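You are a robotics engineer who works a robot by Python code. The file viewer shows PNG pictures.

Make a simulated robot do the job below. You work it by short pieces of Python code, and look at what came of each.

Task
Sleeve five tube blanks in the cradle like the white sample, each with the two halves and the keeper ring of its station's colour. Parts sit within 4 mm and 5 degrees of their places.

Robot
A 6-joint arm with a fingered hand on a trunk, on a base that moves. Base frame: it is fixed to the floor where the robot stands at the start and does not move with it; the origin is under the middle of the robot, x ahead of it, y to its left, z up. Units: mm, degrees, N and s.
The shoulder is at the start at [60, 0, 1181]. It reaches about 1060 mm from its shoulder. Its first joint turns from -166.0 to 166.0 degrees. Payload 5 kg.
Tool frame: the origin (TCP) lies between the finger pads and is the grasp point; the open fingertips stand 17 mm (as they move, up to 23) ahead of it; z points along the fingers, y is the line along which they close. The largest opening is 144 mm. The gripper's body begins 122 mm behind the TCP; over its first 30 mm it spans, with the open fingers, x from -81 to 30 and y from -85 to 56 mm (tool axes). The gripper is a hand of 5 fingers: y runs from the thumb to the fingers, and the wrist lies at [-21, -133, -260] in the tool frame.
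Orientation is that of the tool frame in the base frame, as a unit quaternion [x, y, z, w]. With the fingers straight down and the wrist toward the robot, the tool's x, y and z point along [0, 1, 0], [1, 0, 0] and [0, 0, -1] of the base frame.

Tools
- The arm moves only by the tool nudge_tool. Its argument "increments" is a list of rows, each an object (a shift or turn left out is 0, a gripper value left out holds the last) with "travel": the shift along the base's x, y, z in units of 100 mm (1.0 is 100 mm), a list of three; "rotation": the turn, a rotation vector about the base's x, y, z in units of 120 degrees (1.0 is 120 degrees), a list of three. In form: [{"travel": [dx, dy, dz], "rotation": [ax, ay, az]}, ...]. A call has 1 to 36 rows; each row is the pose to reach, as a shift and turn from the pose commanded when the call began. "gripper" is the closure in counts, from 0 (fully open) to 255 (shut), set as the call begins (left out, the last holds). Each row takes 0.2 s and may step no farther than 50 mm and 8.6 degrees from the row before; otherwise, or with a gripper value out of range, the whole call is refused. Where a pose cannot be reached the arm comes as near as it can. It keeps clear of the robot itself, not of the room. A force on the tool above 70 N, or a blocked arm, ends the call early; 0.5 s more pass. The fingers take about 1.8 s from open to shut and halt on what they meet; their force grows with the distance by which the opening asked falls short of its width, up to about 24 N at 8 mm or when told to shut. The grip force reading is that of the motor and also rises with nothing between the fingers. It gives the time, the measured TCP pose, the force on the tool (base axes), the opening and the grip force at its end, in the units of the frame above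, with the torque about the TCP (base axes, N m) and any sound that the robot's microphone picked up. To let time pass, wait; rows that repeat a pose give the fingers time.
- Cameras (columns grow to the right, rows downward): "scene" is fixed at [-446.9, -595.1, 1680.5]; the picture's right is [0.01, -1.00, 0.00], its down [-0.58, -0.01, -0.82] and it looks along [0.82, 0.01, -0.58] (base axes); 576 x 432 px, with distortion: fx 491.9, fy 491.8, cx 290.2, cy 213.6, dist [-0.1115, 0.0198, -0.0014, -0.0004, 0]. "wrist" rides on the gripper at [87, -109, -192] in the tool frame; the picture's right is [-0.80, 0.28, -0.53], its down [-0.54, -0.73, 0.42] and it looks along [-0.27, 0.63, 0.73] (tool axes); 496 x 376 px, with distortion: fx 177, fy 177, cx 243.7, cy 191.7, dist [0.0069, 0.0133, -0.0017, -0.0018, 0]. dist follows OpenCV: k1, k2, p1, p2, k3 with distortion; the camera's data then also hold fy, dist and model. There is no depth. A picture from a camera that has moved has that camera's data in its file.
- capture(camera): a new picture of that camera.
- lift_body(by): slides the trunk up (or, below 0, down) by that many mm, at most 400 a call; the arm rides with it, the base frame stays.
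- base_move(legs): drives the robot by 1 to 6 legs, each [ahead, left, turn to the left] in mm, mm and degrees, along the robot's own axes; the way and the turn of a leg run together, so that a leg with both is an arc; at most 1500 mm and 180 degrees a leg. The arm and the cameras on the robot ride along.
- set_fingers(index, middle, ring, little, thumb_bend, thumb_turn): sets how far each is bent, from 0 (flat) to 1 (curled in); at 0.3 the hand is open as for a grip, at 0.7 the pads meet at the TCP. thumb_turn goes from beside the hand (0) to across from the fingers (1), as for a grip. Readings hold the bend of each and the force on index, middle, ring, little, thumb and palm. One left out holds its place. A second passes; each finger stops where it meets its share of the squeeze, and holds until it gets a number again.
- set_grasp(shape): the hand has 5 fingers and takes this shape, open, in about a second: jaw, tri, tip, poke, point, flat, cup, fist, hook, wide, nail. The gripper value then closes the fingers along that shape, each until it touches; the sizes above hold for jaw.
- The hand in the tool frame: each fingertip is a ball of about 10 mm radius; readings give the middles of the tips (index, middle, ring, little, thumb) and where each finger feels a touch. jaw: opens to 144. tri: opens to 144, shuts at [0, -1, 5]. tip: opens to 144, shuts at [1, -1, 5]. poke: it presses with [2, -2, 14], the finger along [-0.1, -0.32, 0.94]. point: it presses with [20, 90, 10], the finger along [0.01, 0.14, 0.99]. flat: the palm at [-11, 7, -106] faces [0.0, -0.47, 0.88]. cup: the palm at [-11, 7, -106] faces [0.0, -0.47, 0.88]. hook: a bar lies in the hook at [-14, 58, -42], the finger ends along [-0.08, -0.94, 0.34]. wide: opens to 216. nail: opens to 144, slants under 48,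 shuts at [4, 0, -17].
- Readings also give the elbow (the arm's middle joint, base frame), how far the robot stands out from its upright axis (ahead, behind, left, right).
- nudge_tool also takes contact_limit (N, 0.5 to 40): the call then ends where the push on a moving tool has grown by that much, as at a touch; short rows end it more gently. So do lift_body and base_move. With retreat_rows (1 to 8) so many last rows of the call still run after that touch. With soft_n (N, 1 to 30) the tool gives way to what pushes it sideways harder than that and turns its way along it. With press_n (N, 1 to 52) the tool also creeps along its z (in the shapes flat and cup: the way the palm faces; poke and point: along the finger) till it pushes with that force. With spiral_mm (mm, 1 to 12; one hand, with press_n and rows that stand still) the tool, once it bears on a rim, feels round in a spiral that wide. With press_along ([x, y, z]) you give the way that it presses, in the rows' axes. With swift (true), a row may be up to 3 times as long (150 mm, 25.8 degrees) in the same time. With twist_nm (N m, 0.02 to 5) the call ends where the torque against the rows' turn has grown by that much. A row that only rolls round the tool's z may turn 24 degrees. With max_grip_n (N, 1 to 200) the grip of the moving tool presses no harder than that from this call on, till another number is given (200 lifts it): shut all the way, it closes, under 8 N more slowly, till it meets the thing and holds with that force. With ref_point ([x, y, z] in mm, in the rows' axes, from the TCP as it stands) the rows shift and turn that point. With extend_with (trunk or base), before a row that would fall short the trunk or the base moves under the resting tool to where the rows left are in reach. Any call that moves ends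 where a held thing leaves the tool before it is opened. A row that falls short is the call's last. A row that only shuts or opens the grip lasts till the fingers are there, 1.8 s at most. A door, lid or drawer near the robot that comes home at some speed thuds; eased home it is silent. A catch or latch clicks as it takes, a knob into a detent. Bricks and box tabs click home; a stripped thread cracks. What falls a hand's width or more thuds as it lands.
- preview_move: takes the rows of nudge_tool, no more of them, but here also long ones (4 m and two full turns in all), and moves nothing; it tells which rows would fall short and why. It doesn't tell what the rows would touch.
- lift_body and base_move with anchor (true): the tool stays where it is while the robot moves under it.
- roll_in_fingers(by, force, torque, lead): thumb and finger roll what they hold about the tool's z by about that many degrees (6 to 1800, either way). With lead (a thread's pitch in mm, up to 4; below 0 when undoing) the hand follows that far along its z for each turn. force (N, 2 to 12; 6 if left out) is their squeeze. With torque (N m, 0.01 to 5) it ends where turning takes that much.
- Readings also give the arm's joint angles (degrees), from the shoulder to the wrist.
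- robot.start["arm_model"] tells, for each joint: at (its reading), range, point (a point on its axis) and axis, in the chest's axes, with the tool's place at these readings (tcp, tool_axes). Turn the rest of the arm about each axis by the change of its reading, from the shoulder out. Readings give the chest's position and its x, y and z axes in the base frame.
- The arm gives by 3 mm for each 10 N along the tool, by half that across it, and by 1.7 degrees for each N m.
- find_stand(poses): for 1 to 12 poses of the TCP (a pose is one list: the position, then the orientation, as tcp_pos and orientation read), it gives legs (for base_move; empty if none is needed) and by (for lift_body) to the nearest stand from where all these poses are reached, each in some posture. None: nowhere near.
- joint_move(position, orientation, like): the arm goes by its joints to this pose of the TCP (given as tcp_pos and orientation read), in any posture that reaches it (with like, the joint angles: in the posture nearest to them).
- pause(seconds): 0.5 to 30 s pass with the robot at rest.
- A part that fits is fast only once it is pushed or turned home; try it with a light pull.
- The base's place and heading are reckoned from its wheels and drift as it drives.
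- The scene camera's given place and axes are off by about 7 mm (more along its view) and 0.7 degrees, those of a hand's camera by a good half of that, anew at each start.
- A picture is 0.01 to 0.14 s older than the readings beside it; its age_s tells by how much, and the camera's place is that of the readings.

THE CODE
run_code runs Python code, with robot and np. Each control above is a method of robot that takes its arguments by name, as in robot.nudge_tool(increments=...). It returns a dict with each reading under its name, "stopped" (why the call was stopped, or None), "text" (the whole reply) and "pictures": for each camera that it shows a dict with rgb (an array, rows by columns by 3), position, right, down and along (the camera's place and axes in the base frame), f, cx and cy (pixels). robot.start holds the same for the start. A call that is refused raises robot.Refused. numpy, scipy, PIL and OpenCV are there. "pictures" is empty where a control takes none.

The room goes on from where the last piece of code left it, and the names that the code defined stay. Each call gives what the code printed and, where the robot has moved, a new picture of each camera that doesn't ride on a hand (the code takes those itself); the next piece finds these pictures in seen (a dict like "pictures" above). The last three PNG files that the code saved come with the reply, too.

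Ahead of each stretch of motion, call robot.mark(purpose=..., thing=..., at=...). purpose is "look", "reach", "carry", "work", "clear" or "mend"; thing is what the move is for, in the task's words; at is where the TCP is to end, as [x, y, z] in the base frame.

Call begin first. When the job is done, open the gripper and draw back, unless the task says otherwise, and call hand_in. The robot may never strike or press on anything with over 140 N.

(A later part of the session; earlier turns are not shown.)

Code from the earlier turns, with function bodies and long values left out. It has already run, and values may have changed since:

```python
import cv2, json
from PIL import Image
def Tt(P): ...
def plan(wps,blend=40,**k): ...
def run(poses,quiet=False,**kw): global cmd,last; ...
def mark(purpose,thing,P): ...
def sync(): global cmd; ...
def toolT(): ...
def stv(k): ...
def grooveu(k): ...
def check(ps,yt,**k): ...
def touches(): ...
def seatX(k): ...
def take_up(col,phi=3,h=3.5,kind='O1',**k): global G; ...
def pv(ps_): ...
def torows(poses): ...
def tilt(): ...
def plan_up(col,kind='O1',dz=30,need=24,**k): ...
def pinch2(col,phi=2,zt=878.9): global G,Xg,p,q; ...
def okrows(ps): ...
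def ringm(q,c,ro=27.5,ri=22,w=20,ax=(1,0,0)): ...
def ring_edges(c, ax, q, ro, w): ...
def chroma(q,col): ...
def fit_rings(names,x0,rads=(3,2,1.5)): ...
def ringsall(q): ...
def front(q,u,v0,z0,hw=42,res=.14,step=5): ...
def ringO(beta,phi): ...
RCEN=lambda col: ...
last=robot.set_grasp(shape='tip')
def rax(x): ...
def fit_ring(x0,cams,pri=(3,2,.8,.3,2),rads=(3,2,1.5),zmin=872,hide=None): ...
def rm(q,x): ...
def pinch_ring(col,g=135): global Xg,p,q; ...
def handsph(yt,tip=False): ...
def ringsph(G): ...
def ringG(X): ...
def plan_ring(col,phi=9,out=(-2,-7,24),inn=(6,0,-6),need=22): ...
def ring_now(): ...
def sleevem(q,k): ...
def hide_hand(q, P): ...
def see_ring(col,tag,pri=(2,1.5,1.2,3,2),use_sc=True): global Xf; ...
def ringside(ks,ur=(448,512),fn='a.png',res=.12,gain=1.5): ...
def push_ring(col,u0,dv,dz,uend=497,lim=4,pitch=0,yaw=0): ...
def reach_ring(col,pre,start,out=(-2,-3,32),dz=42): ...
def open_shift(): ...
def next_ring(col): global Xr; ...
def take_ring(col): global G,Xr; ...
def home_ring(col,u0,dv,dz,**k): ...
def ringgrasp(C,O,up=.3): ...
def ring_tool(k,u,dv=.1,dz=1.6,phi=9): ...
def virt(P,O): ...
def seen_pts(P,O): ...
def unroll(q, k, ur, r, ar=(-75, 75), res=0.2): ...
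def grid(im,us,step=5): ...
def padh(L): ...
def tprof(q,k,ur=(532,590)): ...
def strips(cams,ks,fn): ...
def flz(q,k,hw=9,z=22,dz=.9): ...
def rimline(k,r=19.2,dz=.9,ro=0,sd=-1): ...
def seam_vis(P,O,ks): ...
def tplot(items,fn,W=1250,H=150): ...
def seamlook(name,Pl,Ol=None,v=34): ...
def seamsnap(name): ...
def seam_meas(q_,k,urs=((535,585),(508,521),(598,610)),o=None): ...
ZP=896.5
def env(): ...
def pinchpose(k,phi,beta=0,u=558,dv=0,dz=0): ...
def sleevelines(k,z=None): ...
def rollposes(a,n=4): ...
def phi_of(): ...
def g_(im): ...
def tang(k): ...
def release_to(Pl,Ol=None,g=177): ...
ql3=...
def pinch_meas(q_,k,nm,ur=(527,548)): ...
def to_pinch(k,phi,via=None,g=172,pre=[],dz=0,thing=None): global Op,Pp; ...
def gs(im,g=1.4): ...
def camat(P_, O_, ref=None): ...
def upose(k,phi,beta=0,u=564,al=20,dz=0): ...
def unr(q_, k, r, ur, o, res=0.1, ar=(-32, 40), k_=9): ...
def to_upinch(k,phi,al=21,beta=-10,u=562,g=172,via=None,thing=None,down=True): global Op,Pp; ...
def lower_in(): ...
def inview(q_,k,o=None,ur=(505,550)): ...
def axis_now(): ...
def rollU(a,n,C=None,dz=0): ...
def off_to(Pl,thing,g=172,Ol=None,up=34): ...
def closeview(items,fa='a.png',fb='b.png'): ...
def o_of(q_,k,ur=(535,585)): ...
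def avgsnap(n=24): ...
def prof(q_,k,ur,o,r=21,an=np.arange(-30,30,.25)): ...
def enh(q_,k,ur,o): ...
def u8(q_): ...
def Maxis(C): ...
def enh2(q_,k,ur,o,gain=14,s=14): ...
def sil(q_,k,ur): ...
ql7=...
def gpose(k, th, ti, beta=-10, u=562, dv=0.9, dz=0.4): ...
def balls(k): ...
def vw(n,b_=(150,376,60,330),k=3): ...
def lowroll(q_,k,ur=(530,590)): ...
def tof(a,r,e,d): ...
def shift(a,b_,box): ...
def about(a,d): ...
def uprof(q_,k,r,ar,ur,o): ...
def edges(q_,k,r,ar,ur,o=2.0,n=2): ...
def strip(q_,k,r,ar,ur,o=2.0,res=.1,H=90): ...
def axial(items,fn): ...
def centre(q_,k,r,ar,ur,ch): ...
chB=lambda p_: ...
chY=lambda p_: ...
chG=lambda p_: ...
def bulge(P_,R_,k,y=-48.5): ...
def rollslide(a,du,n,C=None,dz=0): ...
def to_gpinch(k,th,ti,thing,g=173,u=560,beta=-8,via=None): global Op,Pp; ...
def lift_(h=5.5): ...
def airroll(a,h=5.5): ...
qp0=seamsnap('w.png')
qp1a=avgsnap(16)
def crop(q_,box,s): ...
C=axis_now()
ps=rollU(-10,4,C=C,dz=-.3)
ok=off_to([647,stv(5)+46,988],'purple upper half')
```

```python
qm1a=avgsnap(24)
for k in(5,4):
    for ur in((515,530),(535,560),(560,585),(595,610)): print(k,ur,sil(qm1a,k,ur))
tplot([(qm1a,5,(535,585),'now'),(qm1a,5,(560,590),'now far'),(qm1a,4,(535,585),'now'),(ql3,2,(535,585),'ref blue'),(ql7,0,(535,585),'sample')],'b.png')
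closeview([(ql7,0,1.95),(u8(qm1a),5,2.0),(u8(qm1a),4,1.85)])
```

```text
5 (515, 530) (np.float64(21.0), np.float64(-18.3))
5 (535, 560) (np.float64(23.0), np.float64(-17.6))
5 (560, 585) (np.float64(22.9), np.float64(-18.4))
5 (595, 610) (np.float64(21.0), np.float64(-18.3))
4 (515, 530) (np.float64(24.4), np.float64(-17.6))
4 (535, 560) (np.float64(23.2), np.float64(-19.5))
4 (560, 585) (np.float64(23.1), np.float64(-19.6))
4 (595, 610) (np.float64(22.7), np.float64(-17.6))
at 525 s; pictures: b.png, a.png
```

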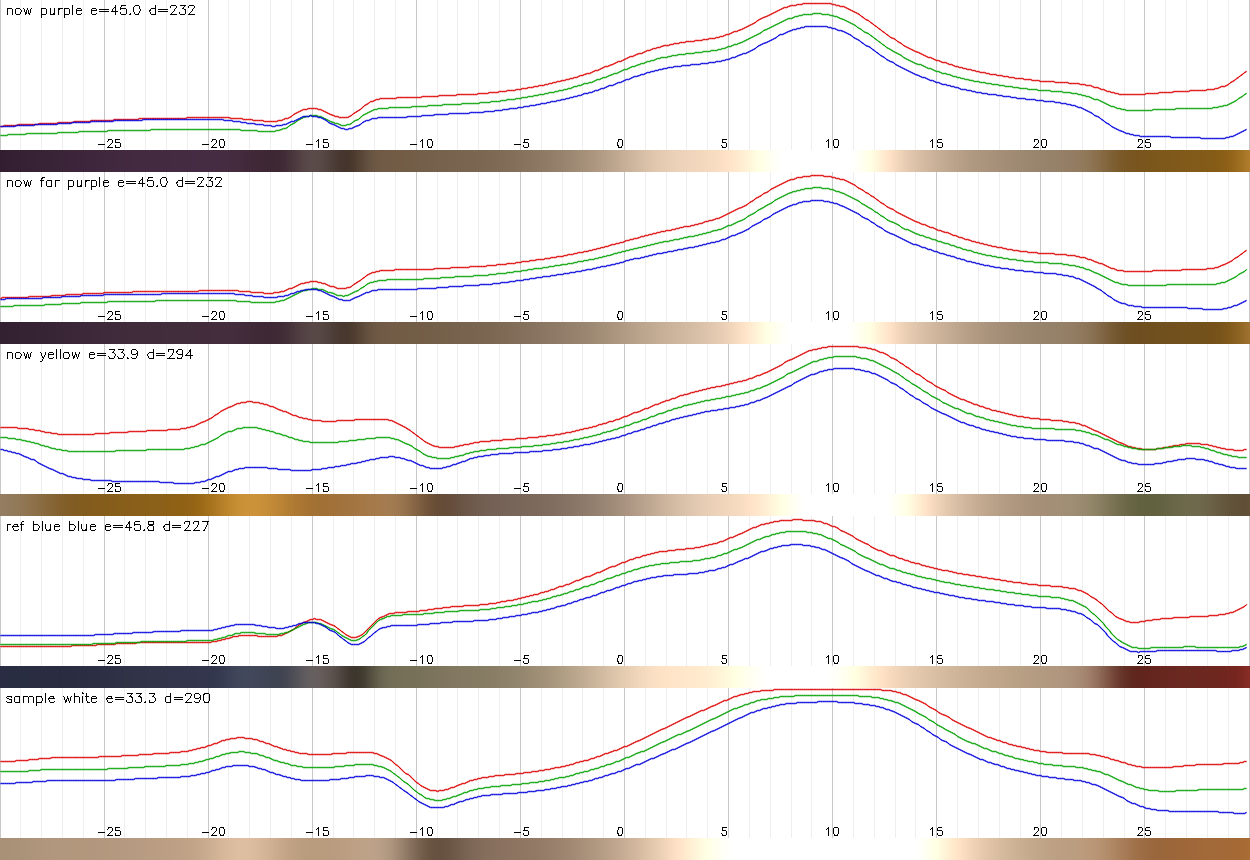

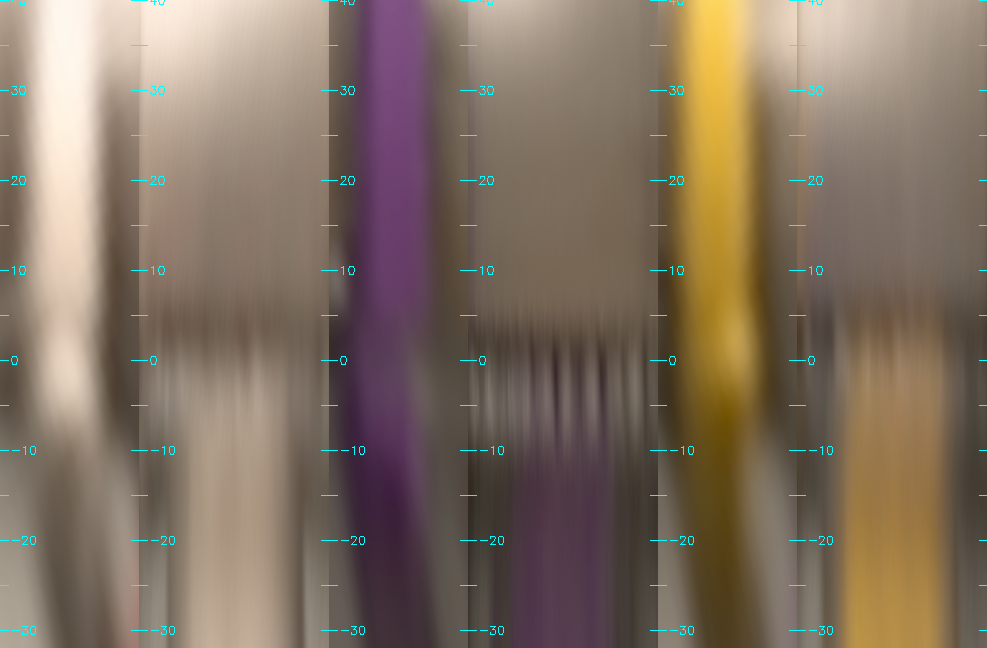

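```python
seam_meas(qm1a,5,o=1.9);seam_meas(qm1a,4,o=1.85);seam_meas(ql7,0,o=1.95);seam_meas(ql3,2,o=2.0)
axial([('ql7',ql7,0,1.95,-7.7),('now',u8(qm1a),5,1.9,-8.7),('now',u8(qm1a),4,1.85,-6),('now',u8(qm1a),3,1.5,-8)],'a.png')
print([grooveu(k) for k in range(6)])
```

```text
purple e45.0 top 23.0 bot -18.4 o 1.90  [upper edge,dip,rim,lower edge] [[4.7, 1.8, -3.8, -15.9], [5.0, 2.9, -3.8, -15.9], [5.4, 2.9, -2.5, -14.1]]
yellow e33.9 top 23.1 bot -19.5 o 1.85  [upper edge,dip,rim,lower edge] [[8.4, 5.5, -3.3, -3.6], [7.3, 4.0, -1.6, -1.9], [7.0, 3.1, -2.6, -2.9]]
white  e33.3 top 23.6 bot -19.7 o 1.95  [upper edge,dip,rim,lower edge] [[7.0, 4.1, -7.2, -16.6], [7.0, 4.1, -3.1, -3.5], [6.7, 2.9, -3.8, -4.1]]
blue   e45.8 top 23.1 bot -19.1 o 2.00  [upper edge,dip,rim,lower edge] [[7.0, 4.2, -3.7, -16.3], [7.0, 4.5, -3.3, -15.6], [7.3, 4.9, -1.2, -1.6]]
[619.7918765169044, 619.6141455320144, 619.4364145471241, 619.258683562234, 619.0809525773437, 618.9032215924535]
at 525 s; pictures: a.png
```

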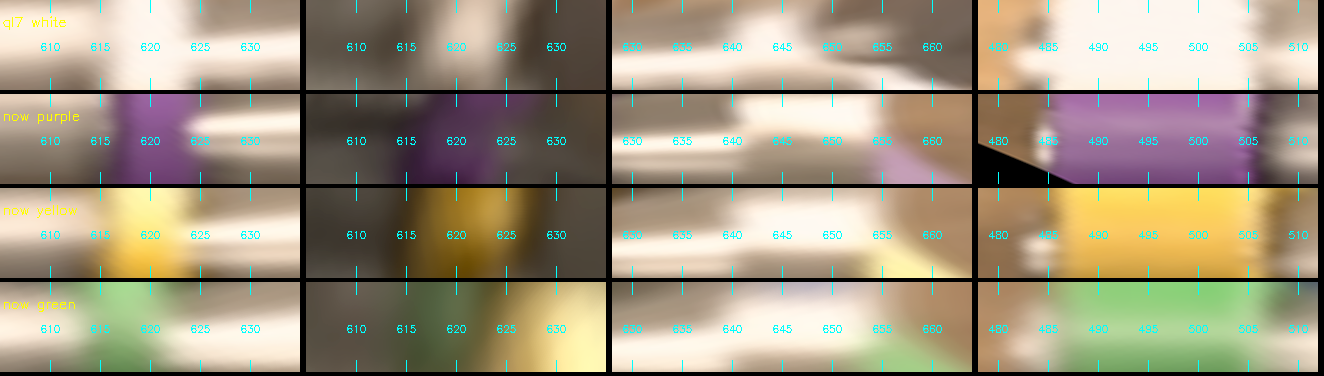

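```python
sync();P_,R_=toolT()
Pf=np.array([640,-400,1100.])
ps=plan([(Pf,ringO(-2,34))],v=30,w=6,v0=8,v1=6)
check(ps,85,thr=25,tip=True);assert okrows(ps)
mark('clear','finished sleeves',Pf)
run(ps,gripper=0)
print(last['fingertips'],touches(),last['text'][:600])
s1=np.mean([robot.capture(camera='scene')['pictures']['scene']['rgb'].astype(np.float32) for i in range(6)],0).round().astype(np.uint8)
s0=robot.start['pictures']['scene']['rgb']
Image.fromarray(np.concatenate([s0,s1],1)).save('b.png')
Image.fromarray(np.concatenate([cv2.resize(s[190:360,110:420],None,fx=3.5,fy=3.5,interpolation=cv2.INTER_CUBIC) for s in(s0,s1)],0)).save('a.png')
```

```text
rows 7 ok True min [  65.   34.   89.  -80. -137.   80.] max [  65.   49.   92.  -79. -134.   90.] maxstep [0. 4. 1. 0. 1. 2.]
   {('thumb', 'backwall'): (23.8, 0), ('thumb', 'sleeve5'): (18.5, 0), ('thumb', 'tube5'): (8.7, 0)}
every row is in reach 7
t 526.9 stop None tcpT [ 640.6 -399.6 1099.6] cmdT [ 640. -400. 1100.] rot err [ 0.18 -0.19 -0.16] F [-0.92  0.37 -0.4 ] M [ 0.03 -0.01 -0.03] w 137.1 g 0.0 ff [0.0, 0.0, 0.0, 0.1, 0.0, 0.0] q [  65.    33.8   92.5  -78.7 -136.7   90.2] chest z 1180.7
    ["joints allow a turn about the tool's z of: [120.0, -220.0]"]
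[[-0.4, 80.9, 4.1], [-13.1, -5.9, -66.4], [-34.8, -9.7, -78.6], [-52.4, -11.0, -87.5], [-0.5, -83.2, 3.0]] [None, None, None, None, None] time_s: 526.9
tcp_pos: [430.3, -620.4, 1099.6]
orientation: [0.2, 0.935, 0.284, 0.078]
force: [-0.7, 0.7, -0.4]
torque: [0.02, -0.02, -0.03]
width: 137.1
gripper_force: 0.0
shape: tip
bend: [0.3, 0.93, 0.95, 0.96, 0.34, 0.97]
finger forces: [0.0, 0.0, 0.0, 0.1, 0.0, 0.0]
fingertips: [[-0.4, 80.9, 4.1], [-13.1, -5.9, -66.4], [-34.8, -9.7, -78.6], [-52.4, -11.0, -87.5], [-0.5, -83.2, 3.0]]
joint angles: [65.0, 33.8, 0.0, 92.5, -78.7, -136.7, 90.2]
elbow: [186.3, -539.5, 1453.0]
joints allow a turn about the tool's z of: [120.0, -220.0]
trunk travel left (down, up): [-590.0, 0.0]
robot x, y, head
at 529 s; pictures: scene, b.png, a.png
```

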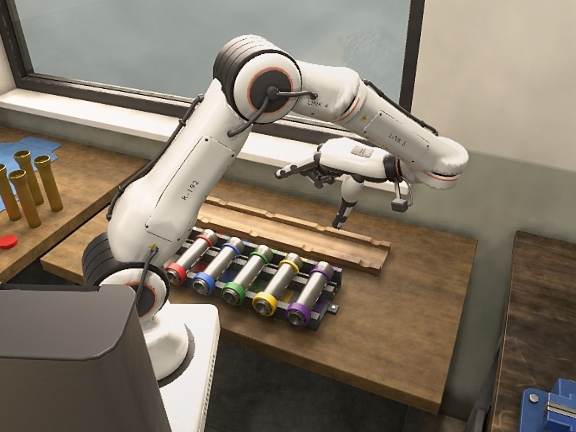

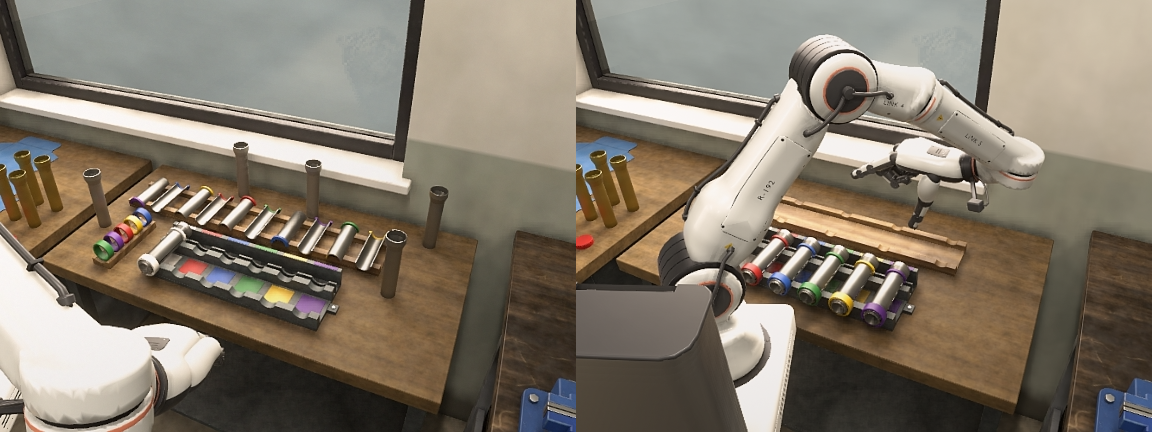

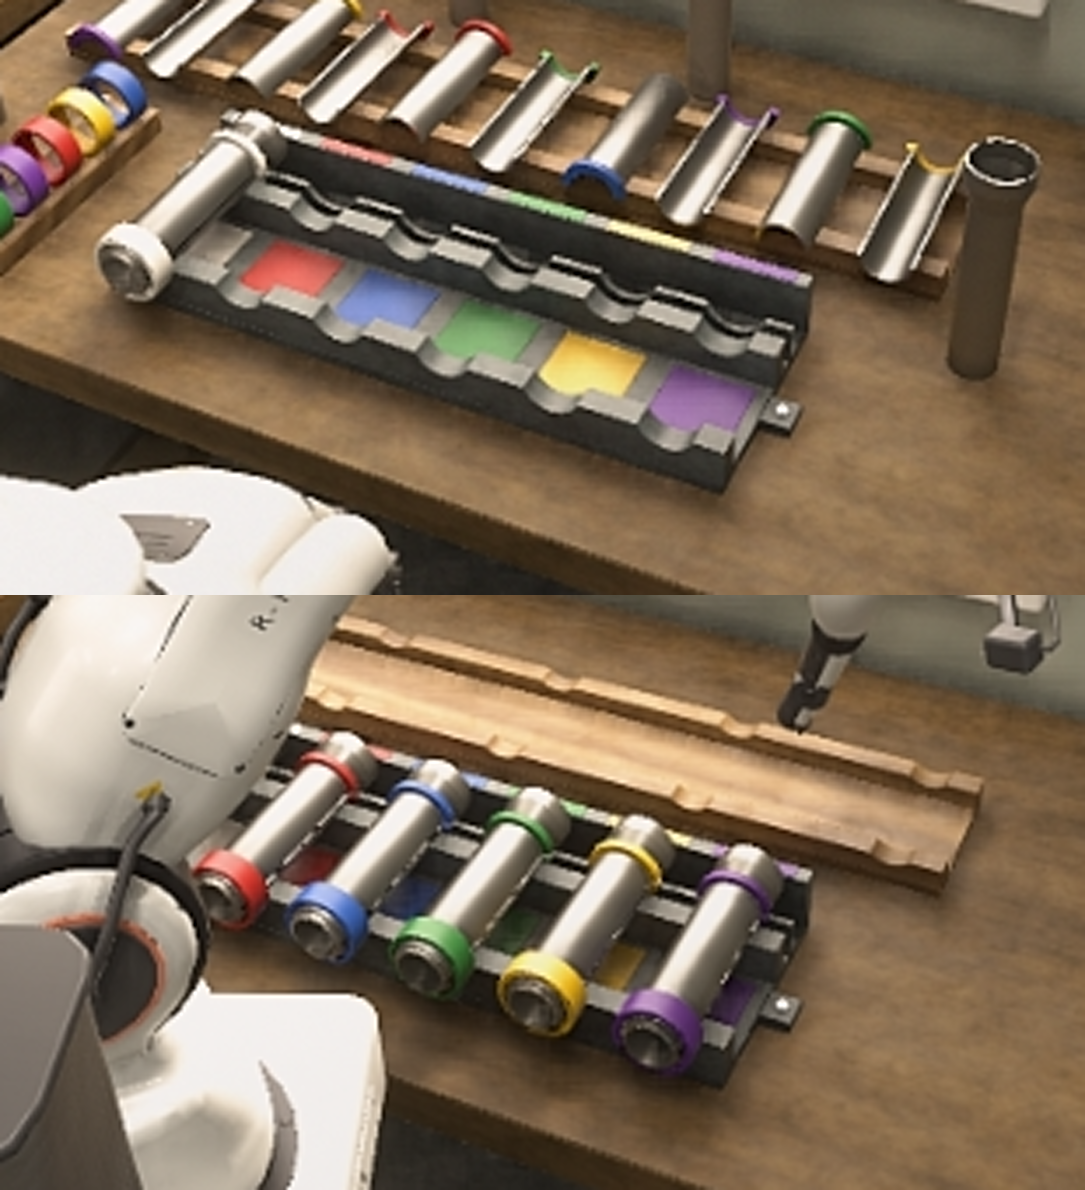

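```python
w=np.mean([robot.capture(camera='wrist')['pictures']['wrist']['rgb'].astype(np.float32) for i in range(8)],0).round().astype(np.uint8)
Image.fromarray(cv2.resize(w[110:376,0:300],None,fx=4,fy=4,interpolation=cv2.INTER_CUBIC)).save('a.png')
```

```text
at 532 s; pictures: a.png
```

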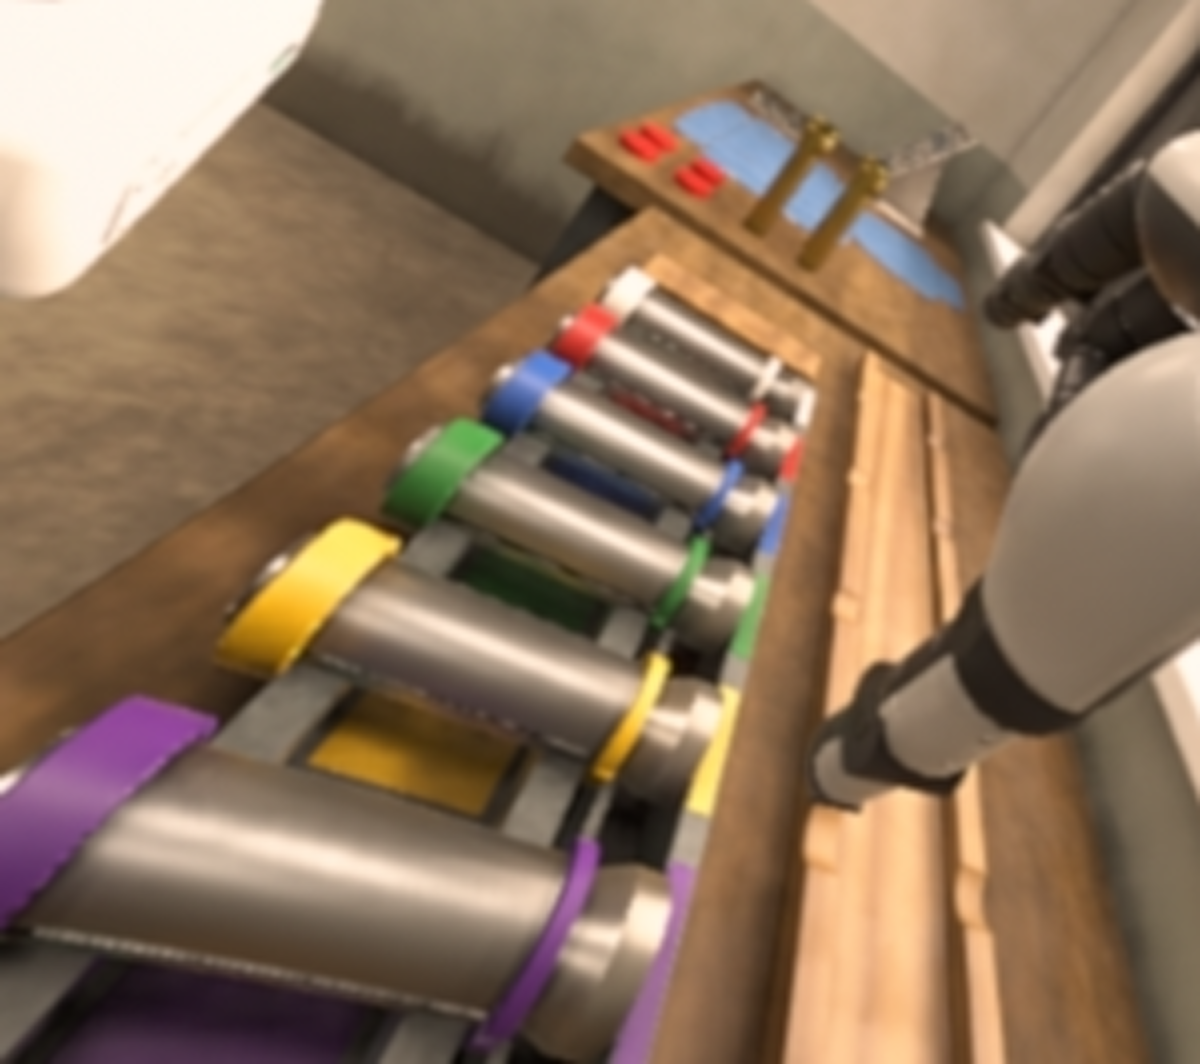

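Request:
hand_in()

```text
Handed in.
```

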